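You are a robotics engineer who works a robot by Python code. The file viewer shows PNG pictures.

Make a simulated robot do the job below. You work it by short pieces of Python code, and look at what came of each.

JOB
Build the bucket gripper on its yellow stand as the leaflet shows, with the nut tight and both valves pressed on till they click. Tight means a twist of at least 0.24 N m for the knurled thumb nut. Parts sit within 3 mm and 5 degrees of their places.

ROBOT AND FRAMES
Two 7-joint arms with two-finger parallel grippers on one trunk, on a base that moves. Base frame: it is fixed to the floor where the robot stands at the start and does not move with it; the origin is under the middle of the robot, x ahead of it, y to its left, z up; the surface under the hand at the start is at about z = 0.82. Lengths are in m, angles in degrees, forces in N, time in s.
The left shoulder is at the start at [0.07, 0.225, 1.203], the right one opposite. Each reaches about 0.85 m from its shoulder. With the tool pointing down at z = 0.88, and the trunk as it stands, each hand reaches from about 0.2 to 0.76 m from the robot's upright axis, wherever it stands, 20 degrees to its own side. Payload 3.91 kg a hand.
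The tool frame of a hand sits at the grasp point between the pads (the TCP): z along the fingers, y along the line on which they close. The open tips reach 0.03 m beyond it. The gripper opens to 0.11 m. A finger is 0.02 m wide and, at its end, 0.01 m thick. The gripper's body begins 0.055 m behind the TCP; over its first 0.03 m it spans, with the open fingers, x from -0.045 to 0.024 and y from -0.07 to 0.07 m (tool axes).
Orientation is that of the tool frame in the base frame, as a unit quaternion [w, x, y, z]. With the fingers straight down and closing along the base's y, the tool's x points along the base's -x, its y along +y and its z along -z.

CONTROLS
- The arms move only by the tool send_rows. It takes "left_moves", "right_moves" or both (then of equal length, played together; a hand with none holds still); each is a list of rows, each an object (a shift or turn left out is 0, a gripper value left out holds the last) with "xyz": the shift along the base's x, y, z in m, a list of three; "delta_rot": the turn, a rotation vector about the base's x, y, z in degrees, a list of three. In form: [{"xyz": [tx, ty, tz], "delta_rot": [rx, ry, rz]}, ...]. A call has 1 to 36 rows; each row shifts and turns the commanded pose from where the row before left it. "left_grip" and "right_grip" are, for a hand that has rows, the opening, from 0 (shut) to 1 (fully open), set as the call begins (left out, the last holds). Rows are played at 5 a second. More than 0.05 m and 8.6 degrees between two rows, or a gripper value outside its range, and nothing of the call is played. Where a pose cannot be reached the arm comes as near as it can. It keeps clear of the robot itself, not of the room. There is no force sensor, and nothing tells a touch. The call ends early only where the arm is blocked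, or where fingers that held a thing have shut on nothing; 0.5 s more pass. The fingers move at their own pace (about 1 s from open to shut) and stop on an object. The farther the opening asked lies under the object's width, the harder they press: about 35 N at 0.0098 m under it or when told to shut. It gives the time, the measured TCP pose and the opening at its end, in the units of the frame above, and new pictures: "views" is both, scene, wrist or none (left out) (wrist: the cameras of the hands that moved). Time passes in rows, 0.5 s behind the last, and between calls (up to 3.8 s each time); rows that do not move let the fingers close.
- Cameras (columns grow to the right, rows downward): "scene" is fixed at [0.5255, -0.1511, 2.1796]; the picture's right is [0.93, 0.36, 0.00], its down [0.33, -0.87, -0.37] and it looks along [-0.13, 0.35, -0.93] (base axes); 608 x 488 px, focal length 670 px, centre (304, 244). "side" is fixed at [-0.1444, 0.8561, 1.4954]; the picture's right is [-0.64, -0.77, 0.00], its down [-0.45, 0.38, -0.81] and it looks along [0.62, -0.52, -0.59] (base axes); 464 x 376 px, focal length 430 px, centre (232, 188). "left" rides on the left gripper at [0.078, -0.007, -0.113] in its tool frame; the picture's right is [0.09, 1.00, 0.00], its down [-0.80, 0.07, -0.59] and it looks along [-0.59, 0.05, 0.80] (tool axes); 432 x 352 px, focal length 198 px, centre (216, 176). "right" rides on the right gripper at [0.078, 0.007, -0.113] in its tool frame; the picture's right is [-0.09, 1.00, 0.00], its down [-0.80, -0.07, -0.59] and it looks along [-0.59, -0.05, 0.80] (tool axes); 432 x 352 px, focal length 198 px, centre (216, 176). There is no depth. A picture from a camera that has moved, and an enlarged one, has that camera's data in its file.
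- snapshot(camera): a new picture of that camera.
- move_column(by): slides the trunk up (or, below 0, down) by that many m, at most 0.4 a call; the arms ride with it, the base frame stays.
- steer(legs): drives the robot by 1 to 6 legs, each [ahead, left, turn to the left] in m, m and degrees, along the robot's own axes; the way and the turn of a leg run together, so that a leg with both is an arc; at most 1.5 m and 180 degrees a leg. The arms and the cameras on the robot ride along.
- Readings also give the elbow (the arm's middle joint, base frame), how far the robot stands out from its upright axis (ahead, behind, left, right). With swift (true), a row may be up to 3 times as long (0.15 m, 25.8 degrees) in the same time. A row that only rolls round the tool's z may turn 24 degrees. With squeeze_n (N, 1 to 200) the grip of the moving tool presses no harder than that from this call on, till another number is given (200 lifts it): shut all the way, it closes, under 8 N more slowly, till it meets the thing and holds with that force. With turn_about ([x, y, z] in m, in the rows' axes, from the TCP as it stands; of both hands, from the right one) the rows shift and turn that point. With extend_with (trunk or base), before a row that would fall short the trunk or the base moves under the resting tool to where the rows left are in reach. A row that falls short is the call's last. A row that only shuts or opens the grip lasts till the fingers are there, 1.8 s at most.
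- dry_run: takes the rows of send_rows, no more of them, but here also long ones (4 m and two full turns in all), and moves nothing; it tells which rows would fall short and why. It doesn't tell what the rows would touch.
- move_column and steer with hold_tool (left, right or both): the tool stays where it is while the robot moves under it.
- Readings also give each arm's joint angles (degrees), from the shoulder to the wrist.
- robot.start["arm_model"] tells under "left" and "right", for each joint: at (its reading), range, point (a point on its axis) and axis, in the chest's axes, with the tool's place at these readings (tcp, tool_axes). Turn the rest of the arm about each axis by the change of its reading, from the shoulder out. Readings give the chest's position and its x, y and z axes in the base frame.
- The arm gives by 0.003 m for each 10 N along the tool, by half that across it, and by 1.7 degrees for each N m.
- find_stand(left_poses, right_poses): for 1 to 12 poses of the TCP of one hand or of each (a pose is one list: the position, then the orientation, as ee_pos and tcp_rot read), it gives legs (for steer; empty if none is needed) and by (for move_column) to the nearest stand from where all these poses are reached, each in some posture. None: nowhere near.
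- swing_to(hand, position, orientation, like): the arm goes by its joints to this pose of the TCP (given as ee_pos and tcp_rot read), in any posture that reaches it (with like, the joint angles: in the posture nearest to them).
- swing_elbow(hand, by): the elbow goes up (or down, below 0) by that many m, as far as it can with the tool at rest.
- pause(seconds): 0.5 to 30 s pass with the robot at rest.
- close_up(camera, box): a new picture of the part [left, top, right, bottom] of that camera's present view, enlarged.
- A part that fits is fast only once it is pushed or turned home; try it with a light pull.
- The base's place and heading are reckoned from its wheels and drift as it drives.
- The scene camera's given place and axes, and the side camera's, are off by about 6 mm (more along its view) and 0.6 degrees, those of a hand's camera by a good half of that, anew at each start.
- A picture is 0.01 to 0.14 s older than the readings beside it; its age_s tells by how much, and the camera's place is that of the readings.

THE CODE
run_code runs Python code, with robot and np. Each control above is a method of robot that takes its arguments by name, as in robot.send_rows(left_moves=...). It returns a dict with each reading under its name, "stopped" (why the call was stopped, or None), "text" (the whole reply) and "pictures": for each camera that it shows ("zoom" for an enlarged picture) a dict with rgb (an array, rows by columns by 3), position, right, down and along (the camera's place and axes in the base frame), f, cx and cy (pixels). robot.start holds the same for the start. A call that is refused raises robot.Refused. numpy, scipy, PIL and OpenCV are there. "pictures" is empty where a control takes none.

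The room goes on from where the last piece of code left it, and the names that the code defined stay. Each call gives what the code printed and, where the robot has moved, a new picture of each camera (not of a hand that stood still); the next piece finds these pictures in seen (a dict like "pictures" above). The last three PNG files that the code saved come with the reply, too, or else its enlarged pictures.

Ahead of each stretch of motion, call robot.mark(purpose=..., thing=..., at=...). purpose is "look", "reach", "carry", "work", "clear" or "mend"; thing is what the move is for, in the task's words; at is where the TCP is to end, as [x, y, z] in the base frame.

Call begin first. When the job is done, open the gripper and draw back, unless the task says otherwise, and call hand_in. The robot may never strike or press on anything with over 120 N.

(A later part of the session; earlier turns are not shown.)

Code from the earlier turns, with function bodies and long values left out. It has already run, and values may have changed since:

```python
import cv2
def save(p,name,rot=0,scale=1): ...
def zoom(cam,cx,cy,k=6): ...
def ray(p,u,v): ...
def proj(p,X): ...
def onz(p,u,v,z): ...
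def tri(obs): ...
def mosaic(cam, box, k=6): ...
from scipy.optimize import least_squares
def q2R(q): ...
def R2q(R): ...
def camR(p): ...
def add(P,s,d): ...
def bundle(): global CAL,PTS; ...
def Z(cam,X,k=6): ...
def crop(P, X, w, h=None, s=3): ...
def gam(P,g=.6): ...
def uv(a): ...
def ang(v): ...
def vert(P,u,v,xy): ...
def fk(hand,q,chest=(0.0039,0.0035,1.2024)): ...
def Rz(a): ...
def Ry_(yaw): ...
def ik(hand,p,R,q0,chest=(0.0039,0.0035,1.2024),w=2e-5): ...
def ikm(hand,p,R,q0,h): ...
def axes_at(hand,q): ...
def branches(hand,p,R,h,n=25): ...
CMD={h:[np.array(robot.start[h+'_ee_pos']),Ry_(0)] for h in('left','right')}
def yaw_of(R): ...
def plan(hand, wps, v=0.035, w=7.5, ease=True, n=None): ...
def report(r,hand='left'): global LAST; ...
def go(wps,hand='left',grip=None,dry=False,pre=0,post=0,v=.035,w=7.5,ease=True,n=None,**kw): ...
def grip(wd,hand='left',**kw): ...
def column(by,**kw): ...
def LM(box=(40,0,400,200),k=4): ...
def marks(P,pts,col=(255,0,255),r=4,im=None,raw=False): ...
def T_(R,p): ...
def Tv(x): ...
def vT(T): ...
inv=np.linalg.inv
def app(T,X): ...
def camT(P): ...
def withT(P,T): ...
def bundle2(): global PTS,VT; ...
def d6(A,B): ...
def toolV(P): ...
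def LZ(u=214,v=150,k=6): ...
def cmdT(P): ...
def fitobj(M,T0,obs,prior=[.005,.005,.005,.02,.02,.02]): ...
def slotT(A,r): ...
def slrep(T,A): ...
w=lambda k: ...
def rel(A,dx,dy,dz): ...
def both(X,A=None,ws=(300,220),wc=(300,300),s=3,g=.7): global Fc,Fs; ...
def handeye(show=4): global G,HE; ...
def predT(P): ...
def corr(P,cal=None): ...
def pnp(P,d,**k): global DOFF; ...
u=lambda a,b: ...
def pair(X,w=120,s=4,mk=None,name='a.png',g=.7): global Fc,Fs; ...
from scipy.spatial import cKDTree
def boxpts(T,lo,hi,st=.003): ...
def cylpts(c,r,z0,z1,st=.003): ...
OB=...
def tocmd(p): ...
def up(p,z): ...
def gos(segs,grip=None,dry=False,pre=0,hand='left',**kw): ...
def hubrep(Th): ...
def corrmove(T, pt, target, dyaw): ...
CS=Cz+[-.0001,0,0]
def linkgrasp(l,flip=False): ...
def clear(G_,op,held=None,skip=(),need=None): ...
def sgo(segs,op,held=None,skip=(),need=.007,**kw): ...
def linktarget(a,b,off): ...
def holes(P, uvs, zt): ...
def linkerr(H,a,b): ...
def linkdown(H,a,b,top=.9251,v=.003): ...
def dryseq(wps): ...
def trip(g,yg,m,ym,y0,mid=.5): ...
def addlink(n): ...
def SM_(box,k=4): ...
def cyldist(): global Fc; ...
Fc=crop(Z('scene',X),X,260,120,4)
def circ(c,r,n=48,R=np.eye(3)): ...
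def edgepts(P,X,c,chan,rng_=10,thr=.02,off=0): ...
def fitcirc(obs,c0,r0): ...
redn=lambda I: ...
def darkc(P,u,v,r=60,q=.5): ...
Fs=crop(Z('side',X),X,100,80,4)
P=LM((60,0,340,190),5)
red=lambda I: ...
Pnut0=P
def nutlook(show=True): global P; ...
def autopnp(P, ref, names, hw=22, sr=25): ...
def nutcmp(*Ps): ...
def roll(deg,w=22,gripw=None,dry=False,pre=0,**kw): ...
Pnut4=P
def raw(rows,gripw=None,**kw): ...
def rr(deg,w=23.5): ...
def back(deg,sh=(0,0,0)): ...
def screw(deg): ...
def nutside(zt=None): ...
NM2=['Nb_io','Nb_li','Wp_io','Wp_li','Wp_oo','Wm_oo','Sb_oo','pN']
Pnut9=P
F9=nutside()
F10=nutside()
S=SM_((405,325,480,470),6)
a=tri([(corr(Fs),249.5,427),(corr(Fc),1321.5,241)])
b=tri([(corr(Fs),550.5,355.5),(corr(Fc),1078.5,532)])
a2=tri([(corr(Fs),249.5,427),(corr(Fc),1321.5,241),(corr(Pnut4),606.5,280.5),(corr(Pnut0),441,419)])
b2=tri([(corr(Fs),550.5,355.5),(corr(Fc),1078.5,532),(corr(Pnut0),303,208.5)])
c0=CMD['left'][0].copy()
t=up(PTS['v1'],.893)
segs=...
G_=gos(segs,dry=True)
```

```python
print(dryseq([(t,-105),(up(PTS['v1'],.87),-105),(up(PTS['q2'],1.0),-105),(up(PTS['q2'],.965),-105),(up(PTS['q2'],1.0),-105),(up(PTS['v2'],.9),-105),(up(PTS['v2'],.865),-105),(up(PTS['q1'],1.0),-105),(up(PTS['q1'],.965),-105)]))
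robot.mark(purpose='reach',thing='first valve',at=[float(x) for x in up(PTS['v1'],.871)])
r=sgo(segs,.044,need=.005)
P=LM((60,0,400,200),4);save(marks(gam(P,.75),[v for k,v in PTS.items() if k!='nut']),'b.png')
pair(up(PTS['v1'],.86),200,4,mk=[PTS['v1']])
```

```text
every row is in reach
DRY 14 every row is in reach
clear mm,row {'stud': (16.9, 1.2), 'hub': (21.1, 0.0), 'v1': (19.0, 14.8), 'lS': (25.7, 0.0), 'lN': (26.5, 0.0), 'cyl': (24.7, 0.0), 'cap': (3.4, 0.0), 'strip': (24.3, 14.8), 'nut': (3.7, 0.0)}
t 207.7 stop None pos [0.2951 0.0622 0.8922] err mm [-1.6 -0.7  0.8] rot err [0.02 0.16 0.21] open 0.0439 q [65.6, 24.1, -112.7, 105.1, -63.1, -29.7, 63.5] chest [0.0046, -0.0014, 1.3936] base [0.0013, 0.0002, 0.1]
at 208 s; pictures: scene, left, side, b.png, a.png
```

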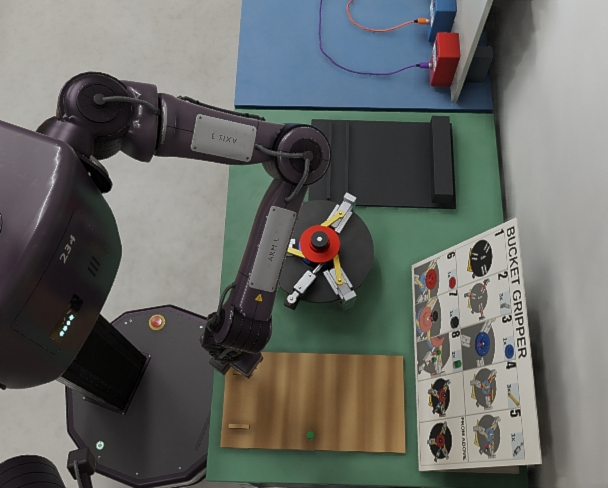

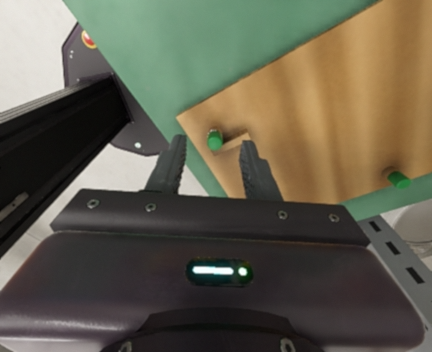

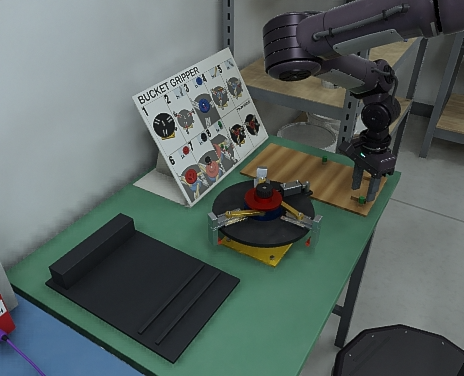

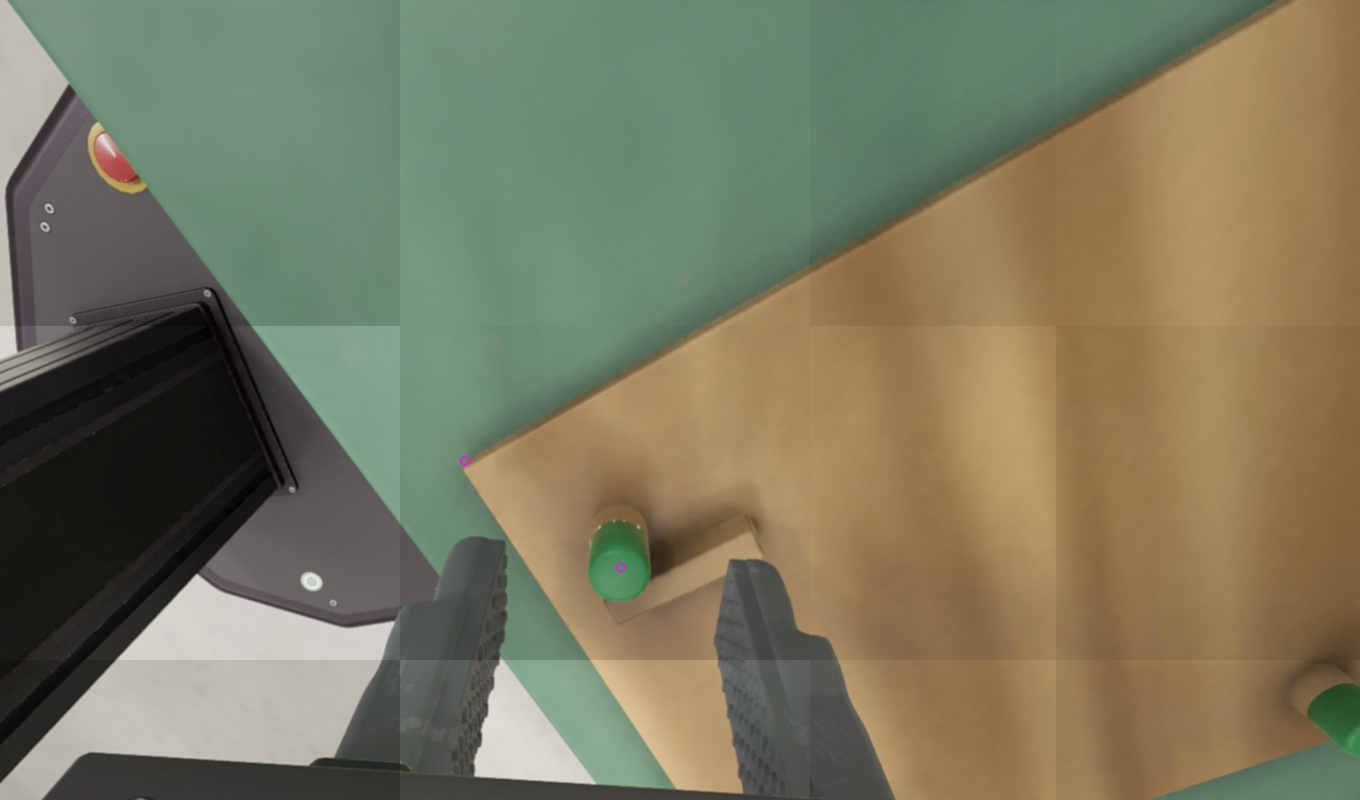

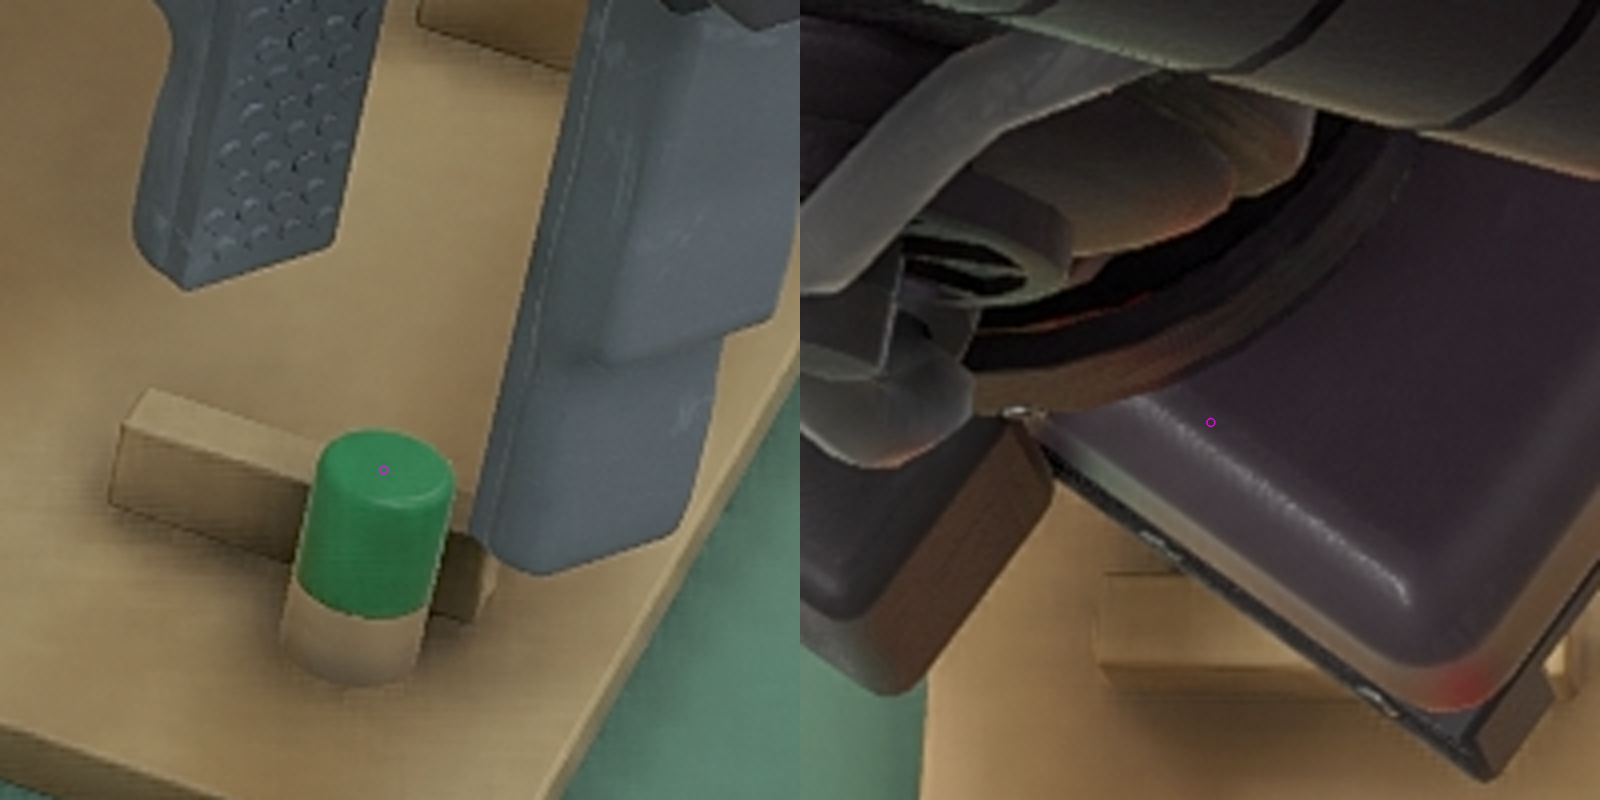

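```python
P=LM((160,90,432,210),5);Pm=P
save(marks(gam(P,.75),[v for k,v in PTS.items() if k!='nut']),'b.png')
```

```text
at 208 s; pictures: b.png
```

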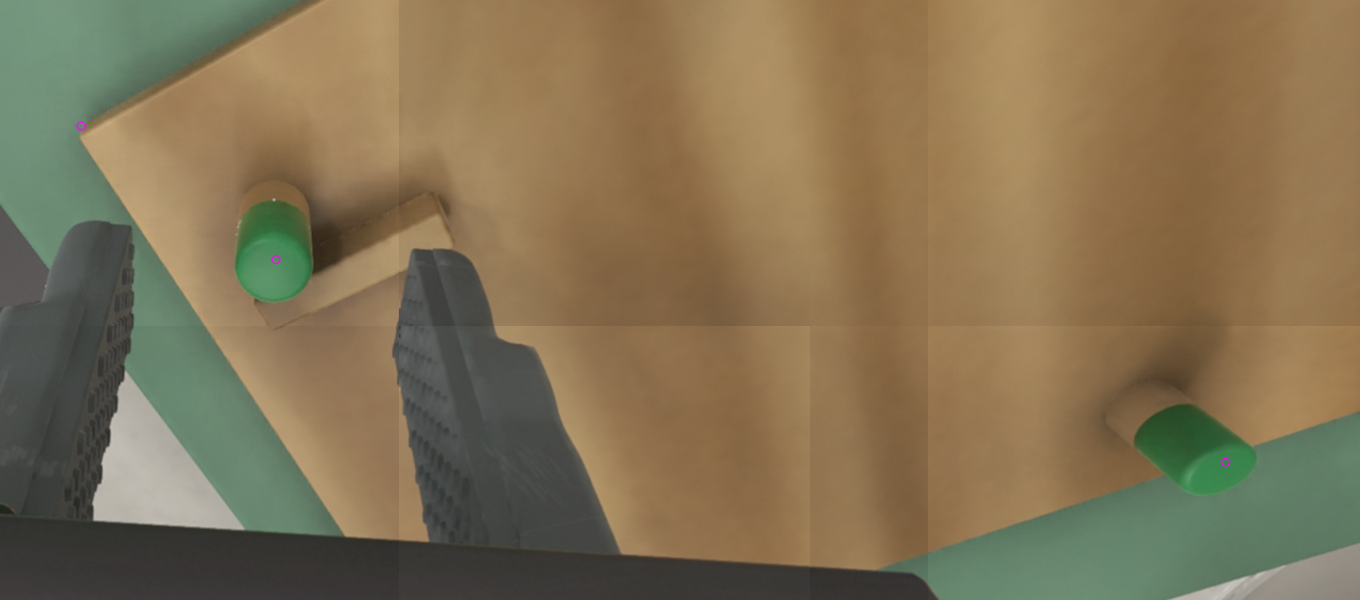

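```python
T=pnp(P,{'b1':(79,135),'v1':(274,268),'v2':(1221,470)})
print('valve in tool',app(inv(T),[PTS['v1']])*1000)
c=CMD['left'][0].copy()
tg=up(PTS['v1'],.8705)
d=tg-app(T,[[0,-.0003,0]])[0];print(d)
r=go([(c+[d[0],d[1],-.008],-105),(c+d,-105)],n=5,grip=.026,squeeze_n=200)
P=LM((160,90,432,210),5);save(marks(gam(P,.75),[v for k,v in PTS.items() if k!='nut']),'b.png')
pair(up(PTS['v1'],.85),200,4,mk=[PTS['v1']])
```

```text
pnp res [ 0.4 -0.4 -0.4  0.4  0.1 -0.2]
tool [0.2967 0.0647 0.8929] vis-cmd [-0.01  1.78  1.56 -0.01  0.17  0.2 ] vis-camread [ 2.31  0.62 -1.07  0.04 -0.15 -0.  ] vis-read [ 1.56  2.47  0.72 -0.03  0.01 -0.01]
valve in tool [[-1.7118  0.8733 41.9375]]
[ 0.0006 -0.002  -0.0224]
t 209.0 stop None pos [0.2944 0.0603 0.8705] err mm [-2.8 -0.6  1.6] rot err [0.11 0.23 0.05] open 0.0258 q [63.2, 22.5, -113.8, 100.8, -60.0, -30.4, 60.5] chest [0.0046, -0.0014, 1.3936] base [0.0013, 0.0002, 0.1]
at 209 s; pictures: scene, left, side, b.png, a.png
```

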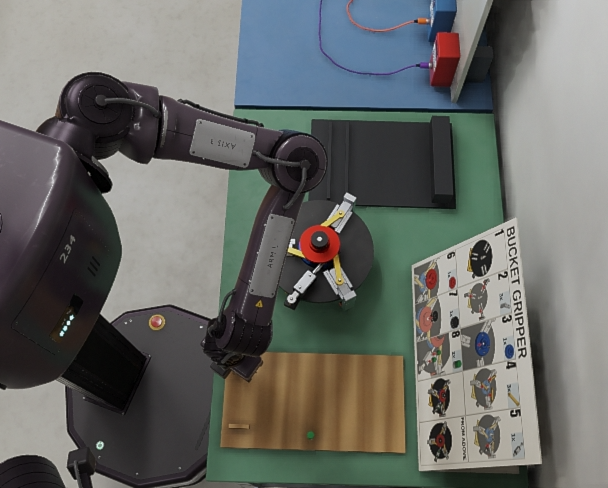

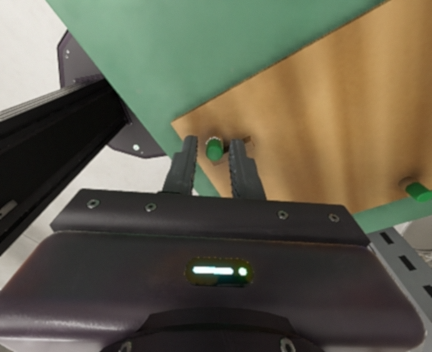

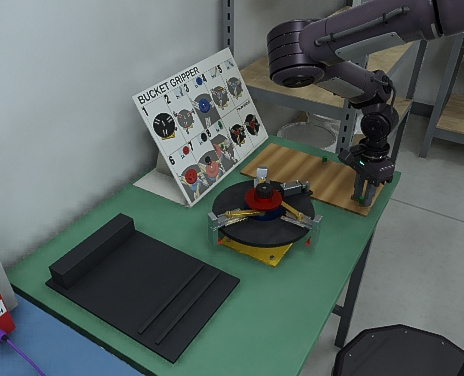

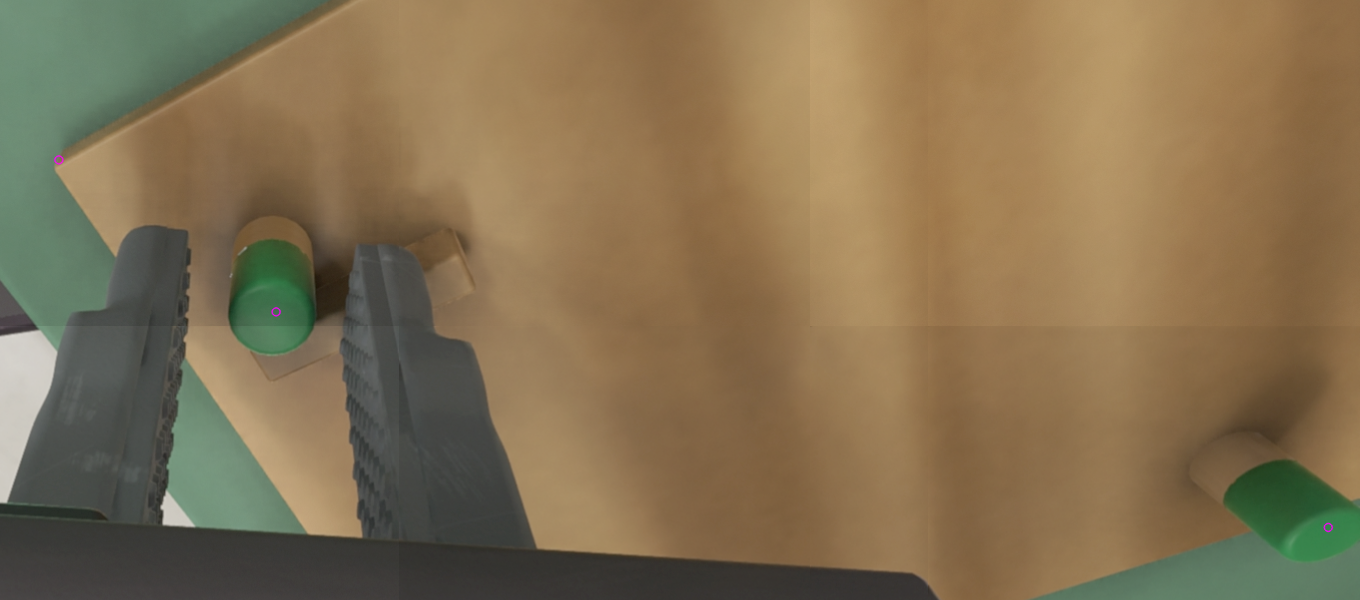

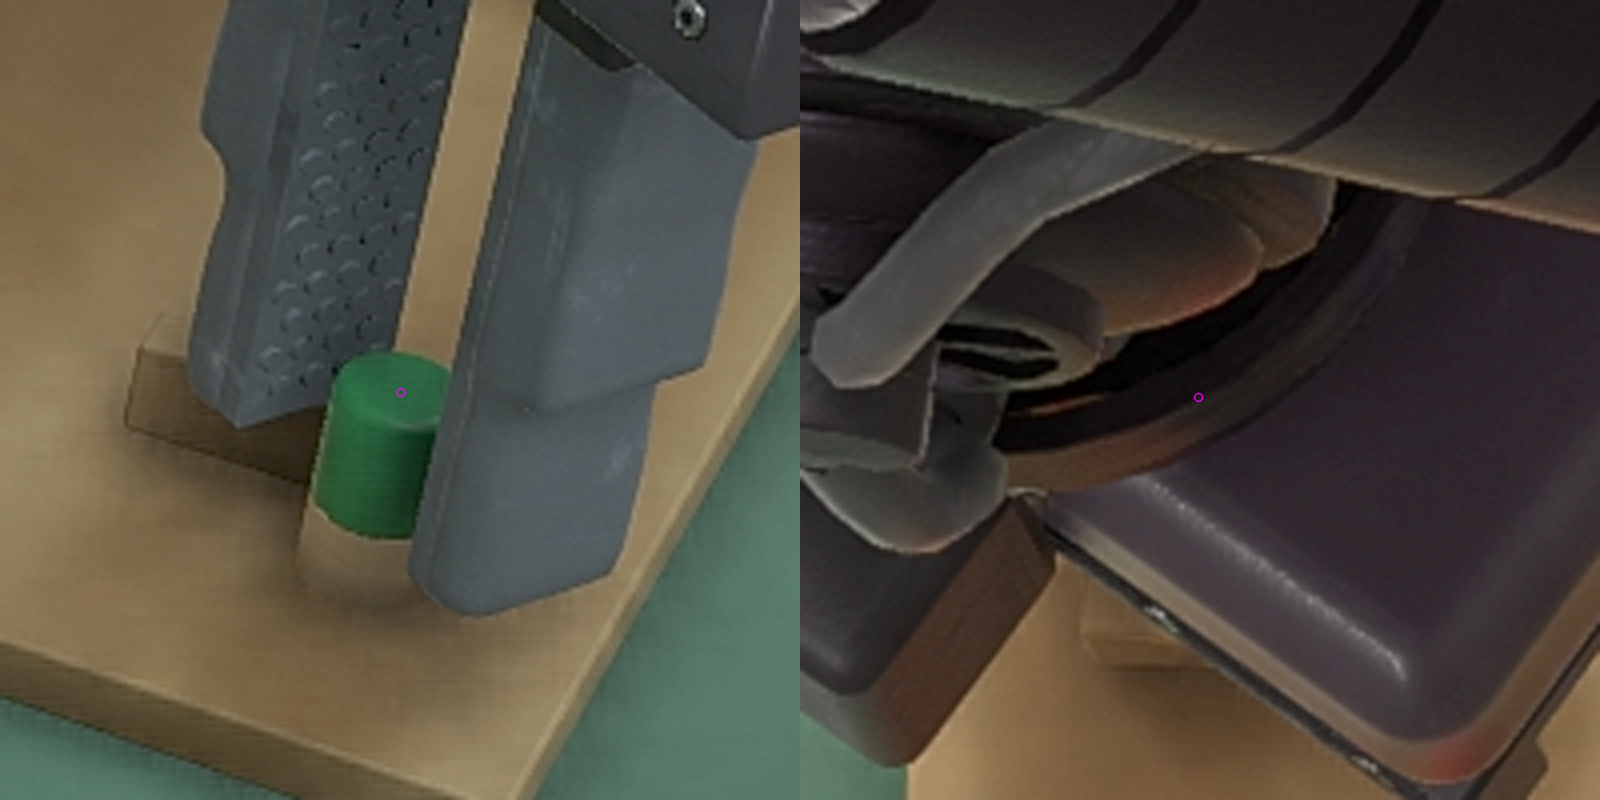

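```python
T=pnp(P,{'b1':(55,167),'v1':(272,317.5),'v2':(1323,534)})
print('valve in tool',app(inv(T),[PTS['v1']])*1000)
Pv0=P
r=raw([{'xyz':[.0007,-.0002,0]},{'xyz':[0,0,0]},{'xyz':[0,0,0]}],0)
P=LM((160,90,432,210),5);Pv1=P
save(np.hstack([cv2.resize(gam(p,.7)['rgb'][130:430,130:430],None,fx=2.5,fy=2.5,interpolation=cv2.INTER_CUBIC) for p in (Pv0,Pv1)]),'b.png')
pair(up(PTS['v1'],.85),200,4,mk=[PTS['v1']])
```

```text
pnp res [ 0.3 -0.8 -0.2  1.   0.  -0.3]
tool [0.2965 0.0621 0.8708] vis-cmd [-0.71  1.13  1.91  0.09  0.26  0.1 ] vis-camread [ 2.84  2.35 -0.6   0.07 -0.18  0.06] vis-read [ 2.13  1.76  0.35 -0.03  0.03  0.06]
valve in tool [[ 0.8022  0.3095 19.8652]]
t 210.2 stop None pos [0.2957 0.0602 0.8705] err mm [-2.2 -0.5  1.6] rot err [0.11 0.23 0.05] open 0.0125 q [63.2, 22.6, -113.7, 100.7, -60.1, -30.2, 60.4] chest [0.0046, -0.0014, 1.3936] base [0.0013, 0.0002, 0.1]
at 210 s; pictures: scene, left, side, b.png, a.png
```

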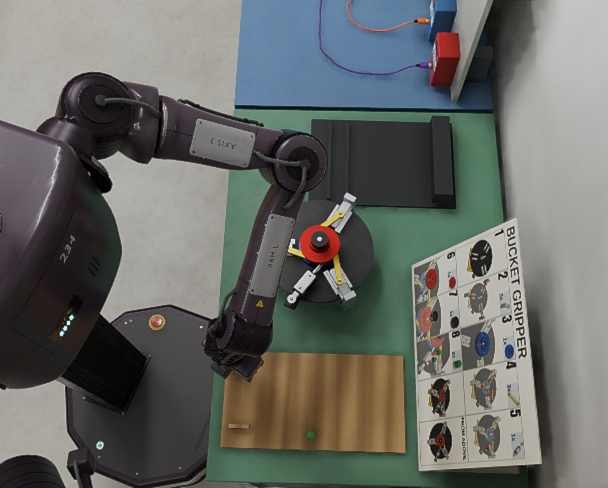

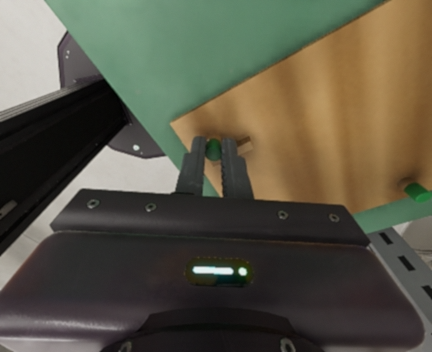

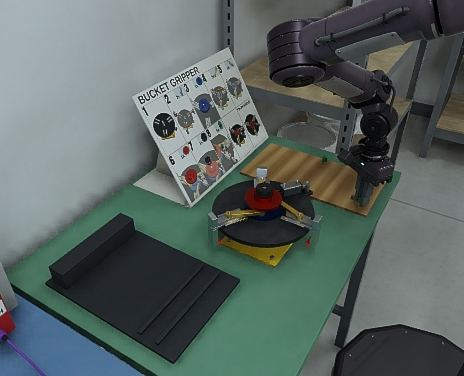

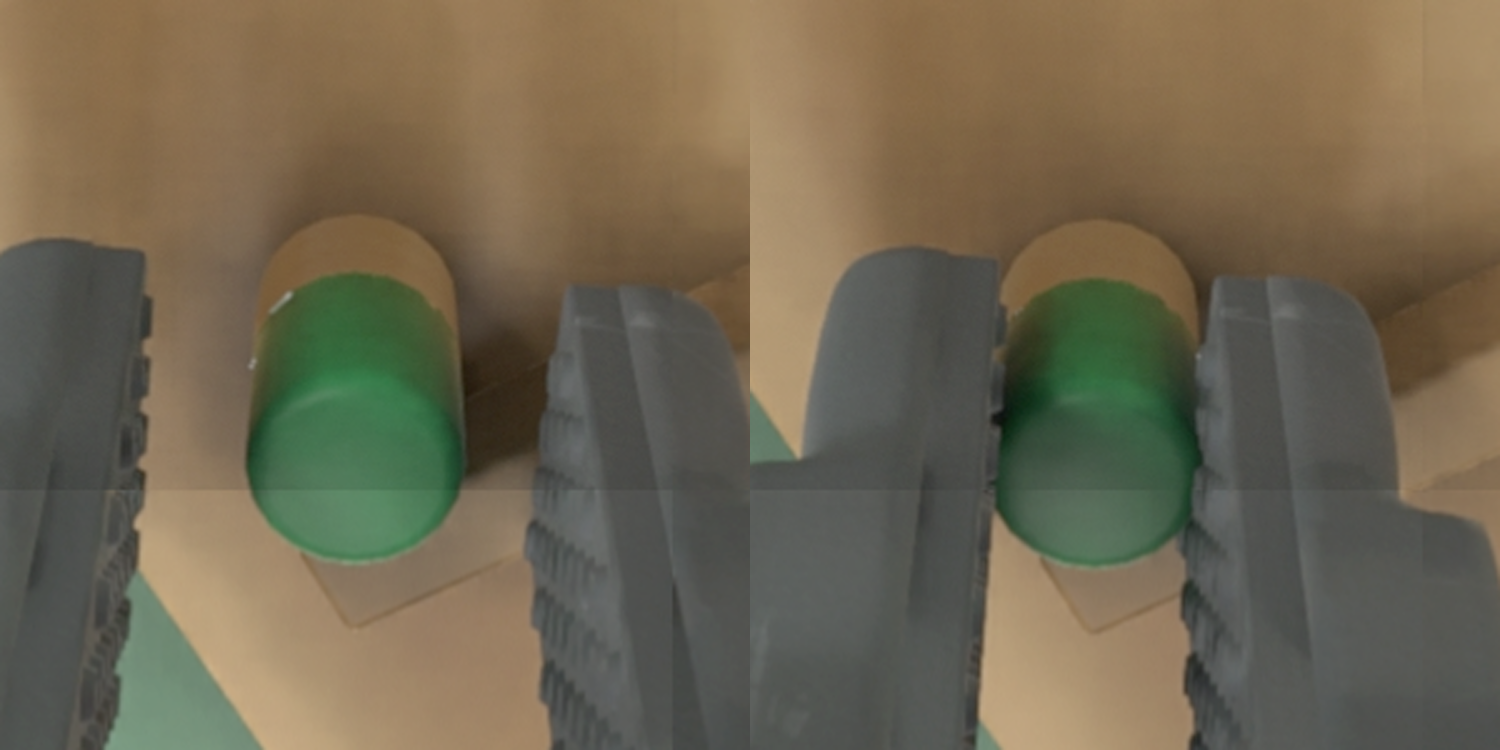

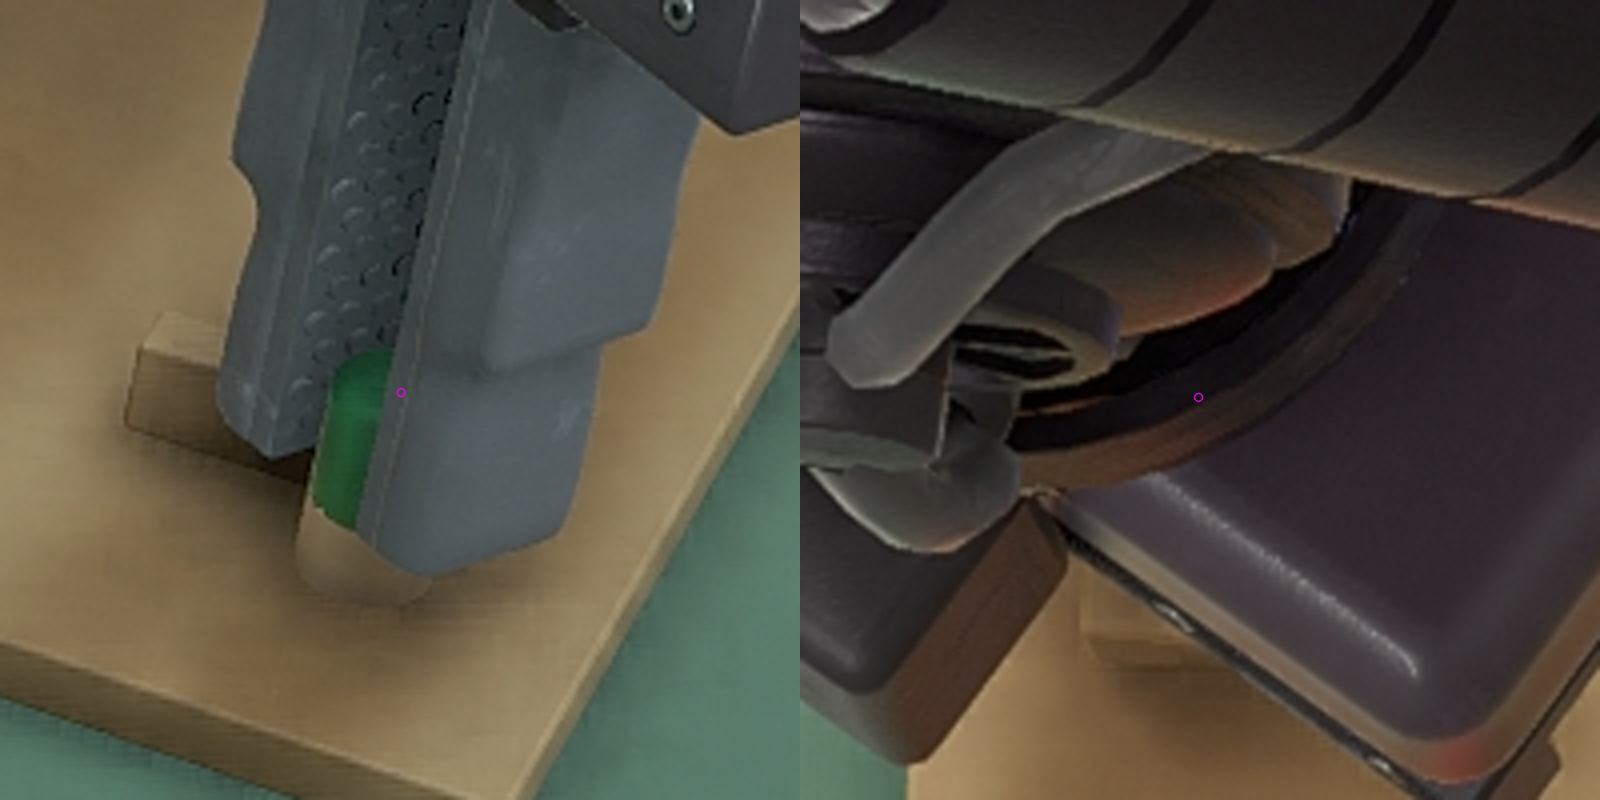

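```python
DOFF=np.array([0,-.6,1.3,0,.1,0])
heldV=cylpts([0,0],.007,.02,.043)
c0=CMD['left'][0].copy();t=up(PTS['q2'],.9875)-Ry_(-105)@[.0005,-.0003,0]
segs=[([(c0+[.001,.003,.03],-105),([.335,.15,.995],-105),(tocmd(t)+[-.006,-.017,.01],-105),(tocmd(t),-105)],.03)]
robot.mark(purpose='carry',thing='first valve',at=[float(x) for x in up(PTS['q2'],.976)])
r=sgo(segs,.014,heldV,skip=('v1',),need=.006)
OB.pop('v1')
P=LM((60,0,370,200),4);save(marks(gam(P,.75),[v for k,v in PTS.items() if k!='nut']),'b.png')
pair(up(PTS['q2'],.945),160,5,mk=[PTS['q2'],PTS['q1']])
```

```text
DRY 12 every row is in reach
clear mm,row {'tab': (24.2, 9.0), 'cyl': (5.0, 12.8), 'cap': (24.1, 12.8), 'strip': (0.2, 0.4)}
t 213.7 stop None pos [0.3781 0.26   0.9851] err mm [-0.7 -0.3 -1.1] rot err [0.09 0.07 0.3 ] open 0.0125 q [80.7, 61.2, -108.5, 113.8, -67.0, -14.8, 35.5] chest [0.0038, -0.0001, 1.3947] base [0.0013, 0.0002, 0.1]
at 214 s; pictures: scene, left, side, b.png, a.png
```

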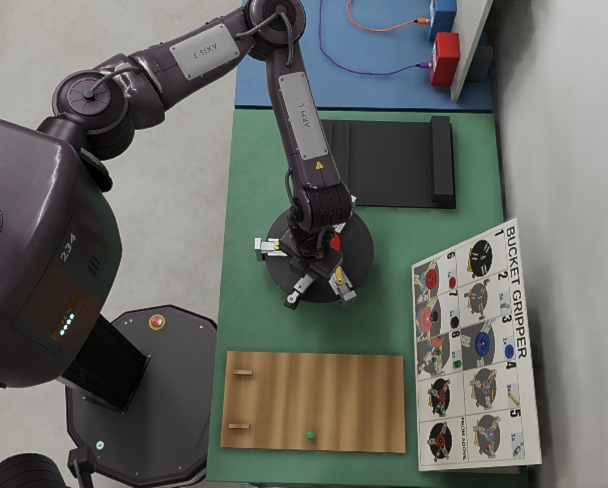

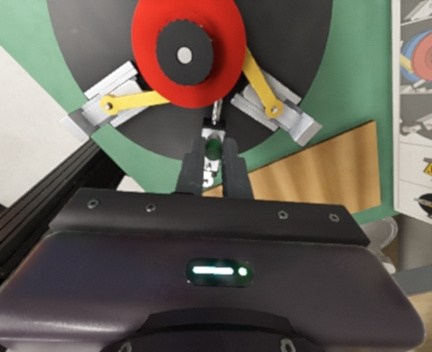

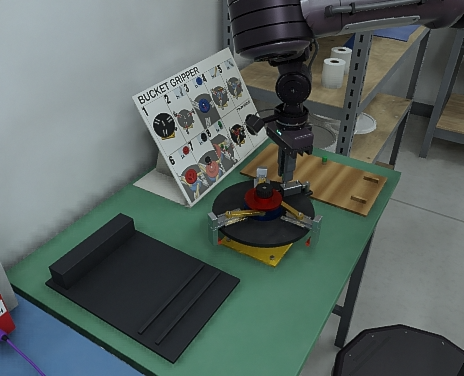

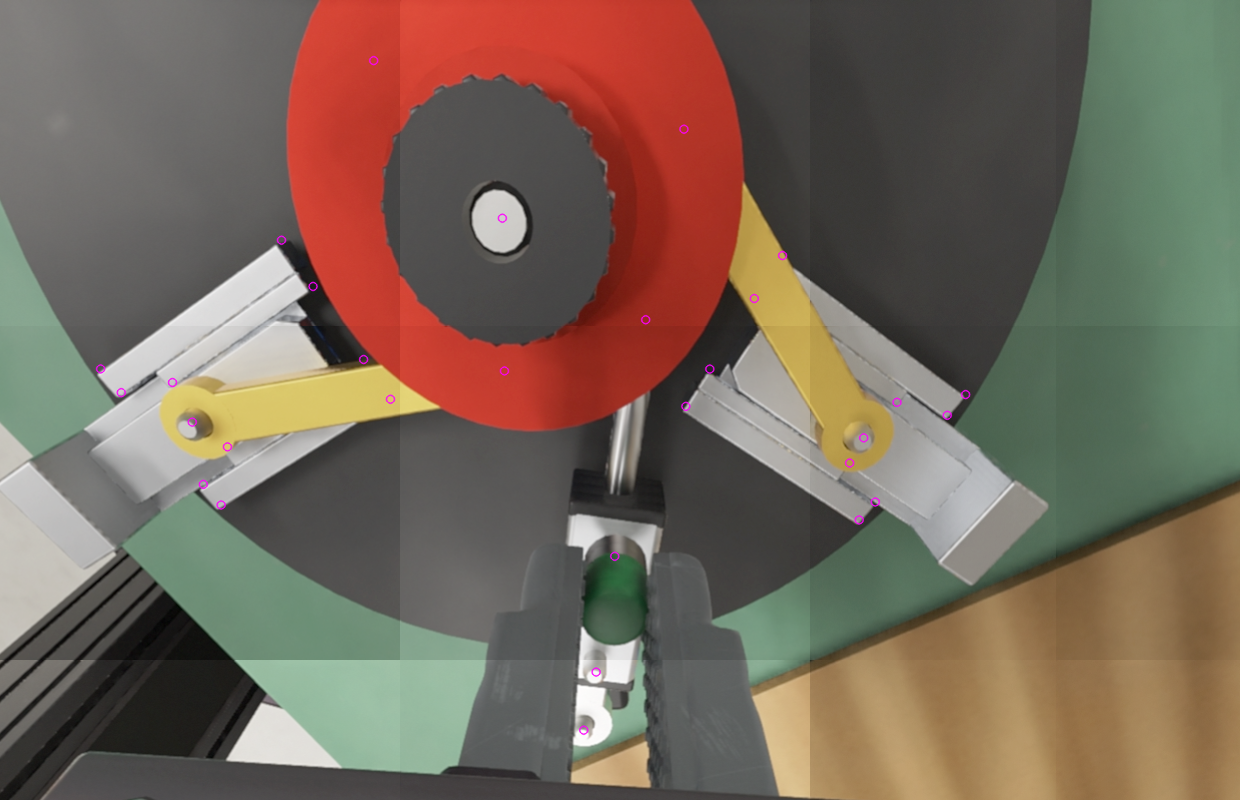

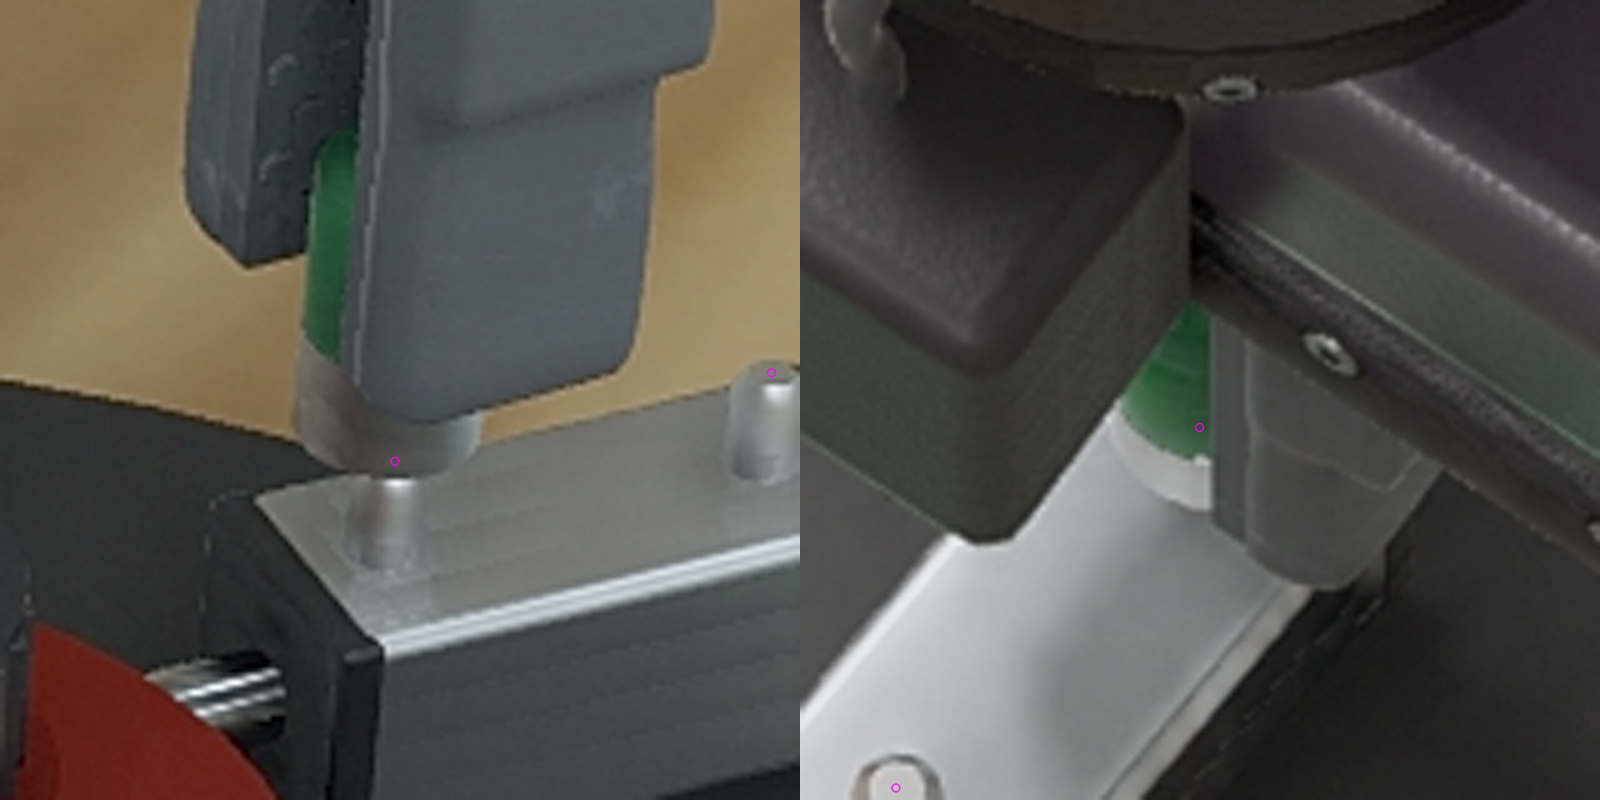

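```python
T=pnp(P,{'Wp_io':(276.5,245),'Wp_li':(308.5,291),'Wp_oo':(96.5,374.5),'Wm_oo':(218,509.5),'Sb_oo':(964,398),'Sa_io':(684,410),'Sa_li':(707.5,374),'Sa_oo':(858,523.5),'stud':(499,221.5)})
Pq0=P
def fitrim(obs,c0,r0=.007):
    def f(x):
        r=[]
        for P_,U in obs:
            E=proj(corr(P_),circ(x[:3],x[3],720));U=np.array(U,float);c_=E.mean(0)
            i=cKDTree(E).query(U)[1];tg=E[(i+1)%720]-E[i-1];N=np.stack([tg[:,1],-tg[:,0]],1);N/=np.linalg.norm(N,axis=1)[:,None]
            sc=np.linalg.norm(E-c_,axis=1).max()/x[3]
            r.append(((U-E[i])*N).sum(1)/sc/.00012)
        return np.concatenate(r+[[(x[3]-r0)/.0001]])
    s=least_squares(f,list(c0)+[r0],x_scale=.001,loss='soft_l1');print('res',s.fun.round(1));return s.x
obs=[(Fs,[(294,425),(305,450),(330,467),(360,476),(390,478),(420,477),(450,469),(472,452),(481,430)]),(Fc,[(1110,425),(1120,462),(1145,490),(1180,507),(1205,510)]),(P,[(615,535),(595,543),(636,544)])]
x=fitrim(obs,up(PTS['q2'],.943));print(x,(x[:3]-PTS['q2'])*1000,'in tool',app(inv(T),[x[:3]])*1000)
x2=fitrim(obs[:2],up(PTS['q2'],.943));print(x2,(x2[:3]-PTS['q2'])*1000)
Z_=LZ(214,148);im=marks(gam(Z_,.6),list(circ(x[:3],.007,24))+list(circ(x[:3]+[0,0,.0215],.007,24))+[PTS['q1']],r=1)
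save(cv2.resize(im,None,fx=2.5,fy=2.5,interpolation=cv2.INTER_CUBIC),'b.png')
pair(up(PTS['q2'],.945),160,5,mk=[PTS['q2'],PTS['q1']]+list(circ(x[:3],.007,16))+list(circ(x[:3]+[0,0,.0215],.007,16))+list(circ(up(PTS['q2'],.9315),.003,8)))
```

```text
pnp res [ 0.9 -0.4  0.7 -0.1 -0.3 -0.6 -0.4  0.4  0.3 -0.1 -0.2  0.3  0.1 -1.1 -0.1  0.1 -0.7  1.2]
tool [0.3793 0.2605 0.9855] vis-cmd [ 0.52  0.17 -0.66  0.16 -0.06  0.04] vis-camread [ 1.39  0.71 -0.8   0.06 -0.17 -0.08] vis-read [ 1.25  0.47  0.44  0.07 -0.13 -0.26]
res [ 0.3 -1.3 -1.1 -0.4  0.9  0.4  0.   0.5 -0.3  1.1 -0.7 -0.7 -0.1  0.9 -0.7  0.6  2.8 -0.8]
[0.3795 0.2606 0.9424 0.0069] [0.8066 0.3745 2.9839] in tool [[ 0.0675  0.0611 43.124 ]]
res [ 1.  -0.9 -0.9 -0.3  0.9  0.4 -0.1  0.4 -0.3  1.1 -0.7 -0.7 -0.1  1.  -0.3]
[0.3795 0.2607 0.9424 0.007 ] [0.8383 0.4064 3.0098]
at 214 s; pictures: b.png, a.png
```

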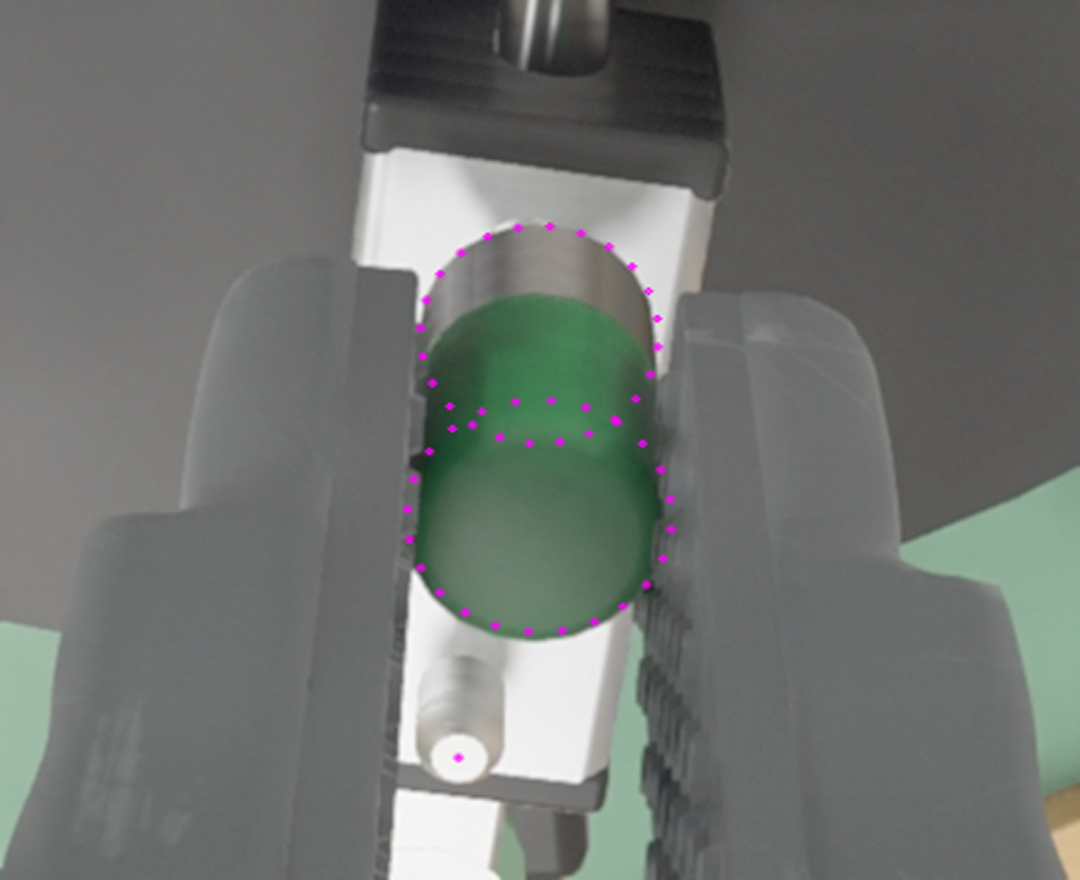

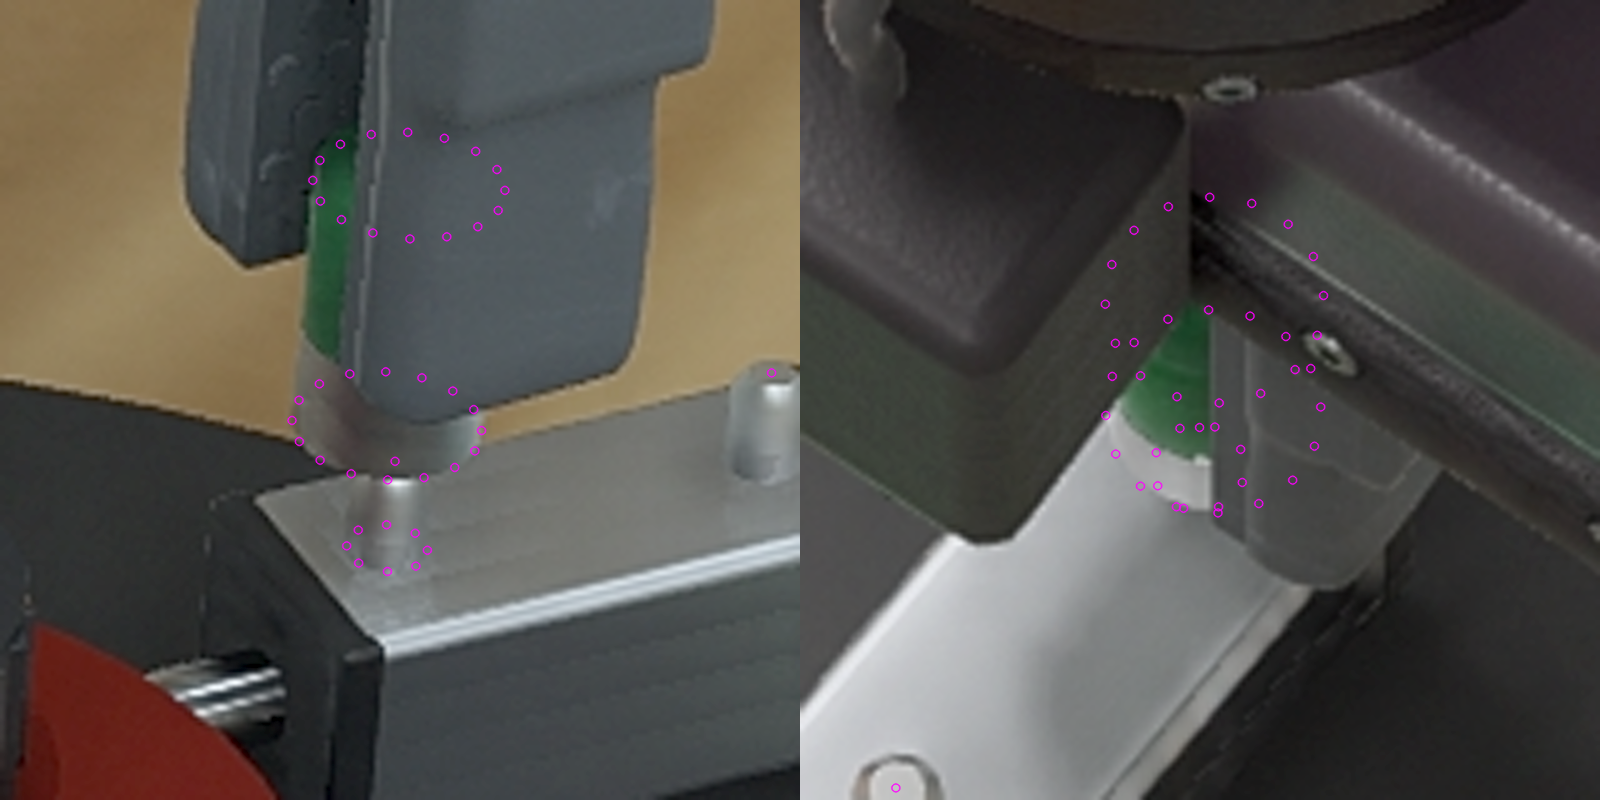

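```python
c=CMD['left'][0].copy();d=np.array([-.0006,-.0003,0])
r=go([(c+d+[0,0,-.0015],-105),(c+d+[0,0,-.008],-105)],n=6)
NM3=['Wp_io','Wp_oo','Wm_oo','Sb_oo','Sa_io','Sa_li','Sa_oo','stud','pW','pS']
def vlook(q,ref):
    global P,T,Z_
    P=LM((60,0,370,200),4);T=autopnp(P,ref,NM3)
    vb=app(T,[VB])[0];print('valve bottom if unslipped',vb,((vb-PTS[q])*1000).round(2))
    Z_=LZ(214,148);im=marks(gam(Z_,.6),list(circ(vb,.007,24))+list(circ(vb+[0,0,.0215],.007,24))+[PTS['q1'],PTS['q2']],r=1)
    save(cv2.resize(im,None,fx=2.5,fy=2.5,interpolation=cv2.INTER_CUBIC),'b.png')
    pair(up(PTS[q],.938),160,5,mk=[PTS['q2'],PTS['q1']]+list(circ(up(PTS[q],.9315),.007,16)))
VB=app(inv(T),[x[:3]])[0]
vlook('q2',Pq0)
```

```text
t 215.1 stop None pos [0.3765 0.2598 0.9802] err mm [-1.7 -0.2  2. ] rot err [0.25 0.05 0.3 ] open 0.0125 q [80.0, 60.9, -108.7, 113.3, -66.3, -15.3, 35.2] chest [0.0033, -0.0001, 1.3948] base [0.0013, 0.0002, 0.1]
['Wp_io', 'Wp_oo', 'Wm_oo', 'Sb_oo', 'Sa_io', 'Sa_li', 'Sa_oo', 'stud', 'pW']
pnp res [-0.1 -0.2 -0.1 -0.2  0.2 -0.1  0.2 -0.1 -0.1  0.3 -0.1  0.1  0.1 -0.2  0.1  0.3 -0.1  0. ]
tool [0.3782 0.2601 0.9807] vis-cmd [-0.06  0.1   2.49  0.22 -0.04  0.06] vis-camread [ 1.39  0.05 -1.05  0.12 -0.1  -0.01] vis-read [ 1.66  0.31  0.49 -0.03 -0.08 -0.24]
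valve bottom if unslipped [0.3783 0.2603 0.9376] [-0.4   0.05 -1.87]
at 215 s; pictures: scene, left, side, b.png, a.png
```

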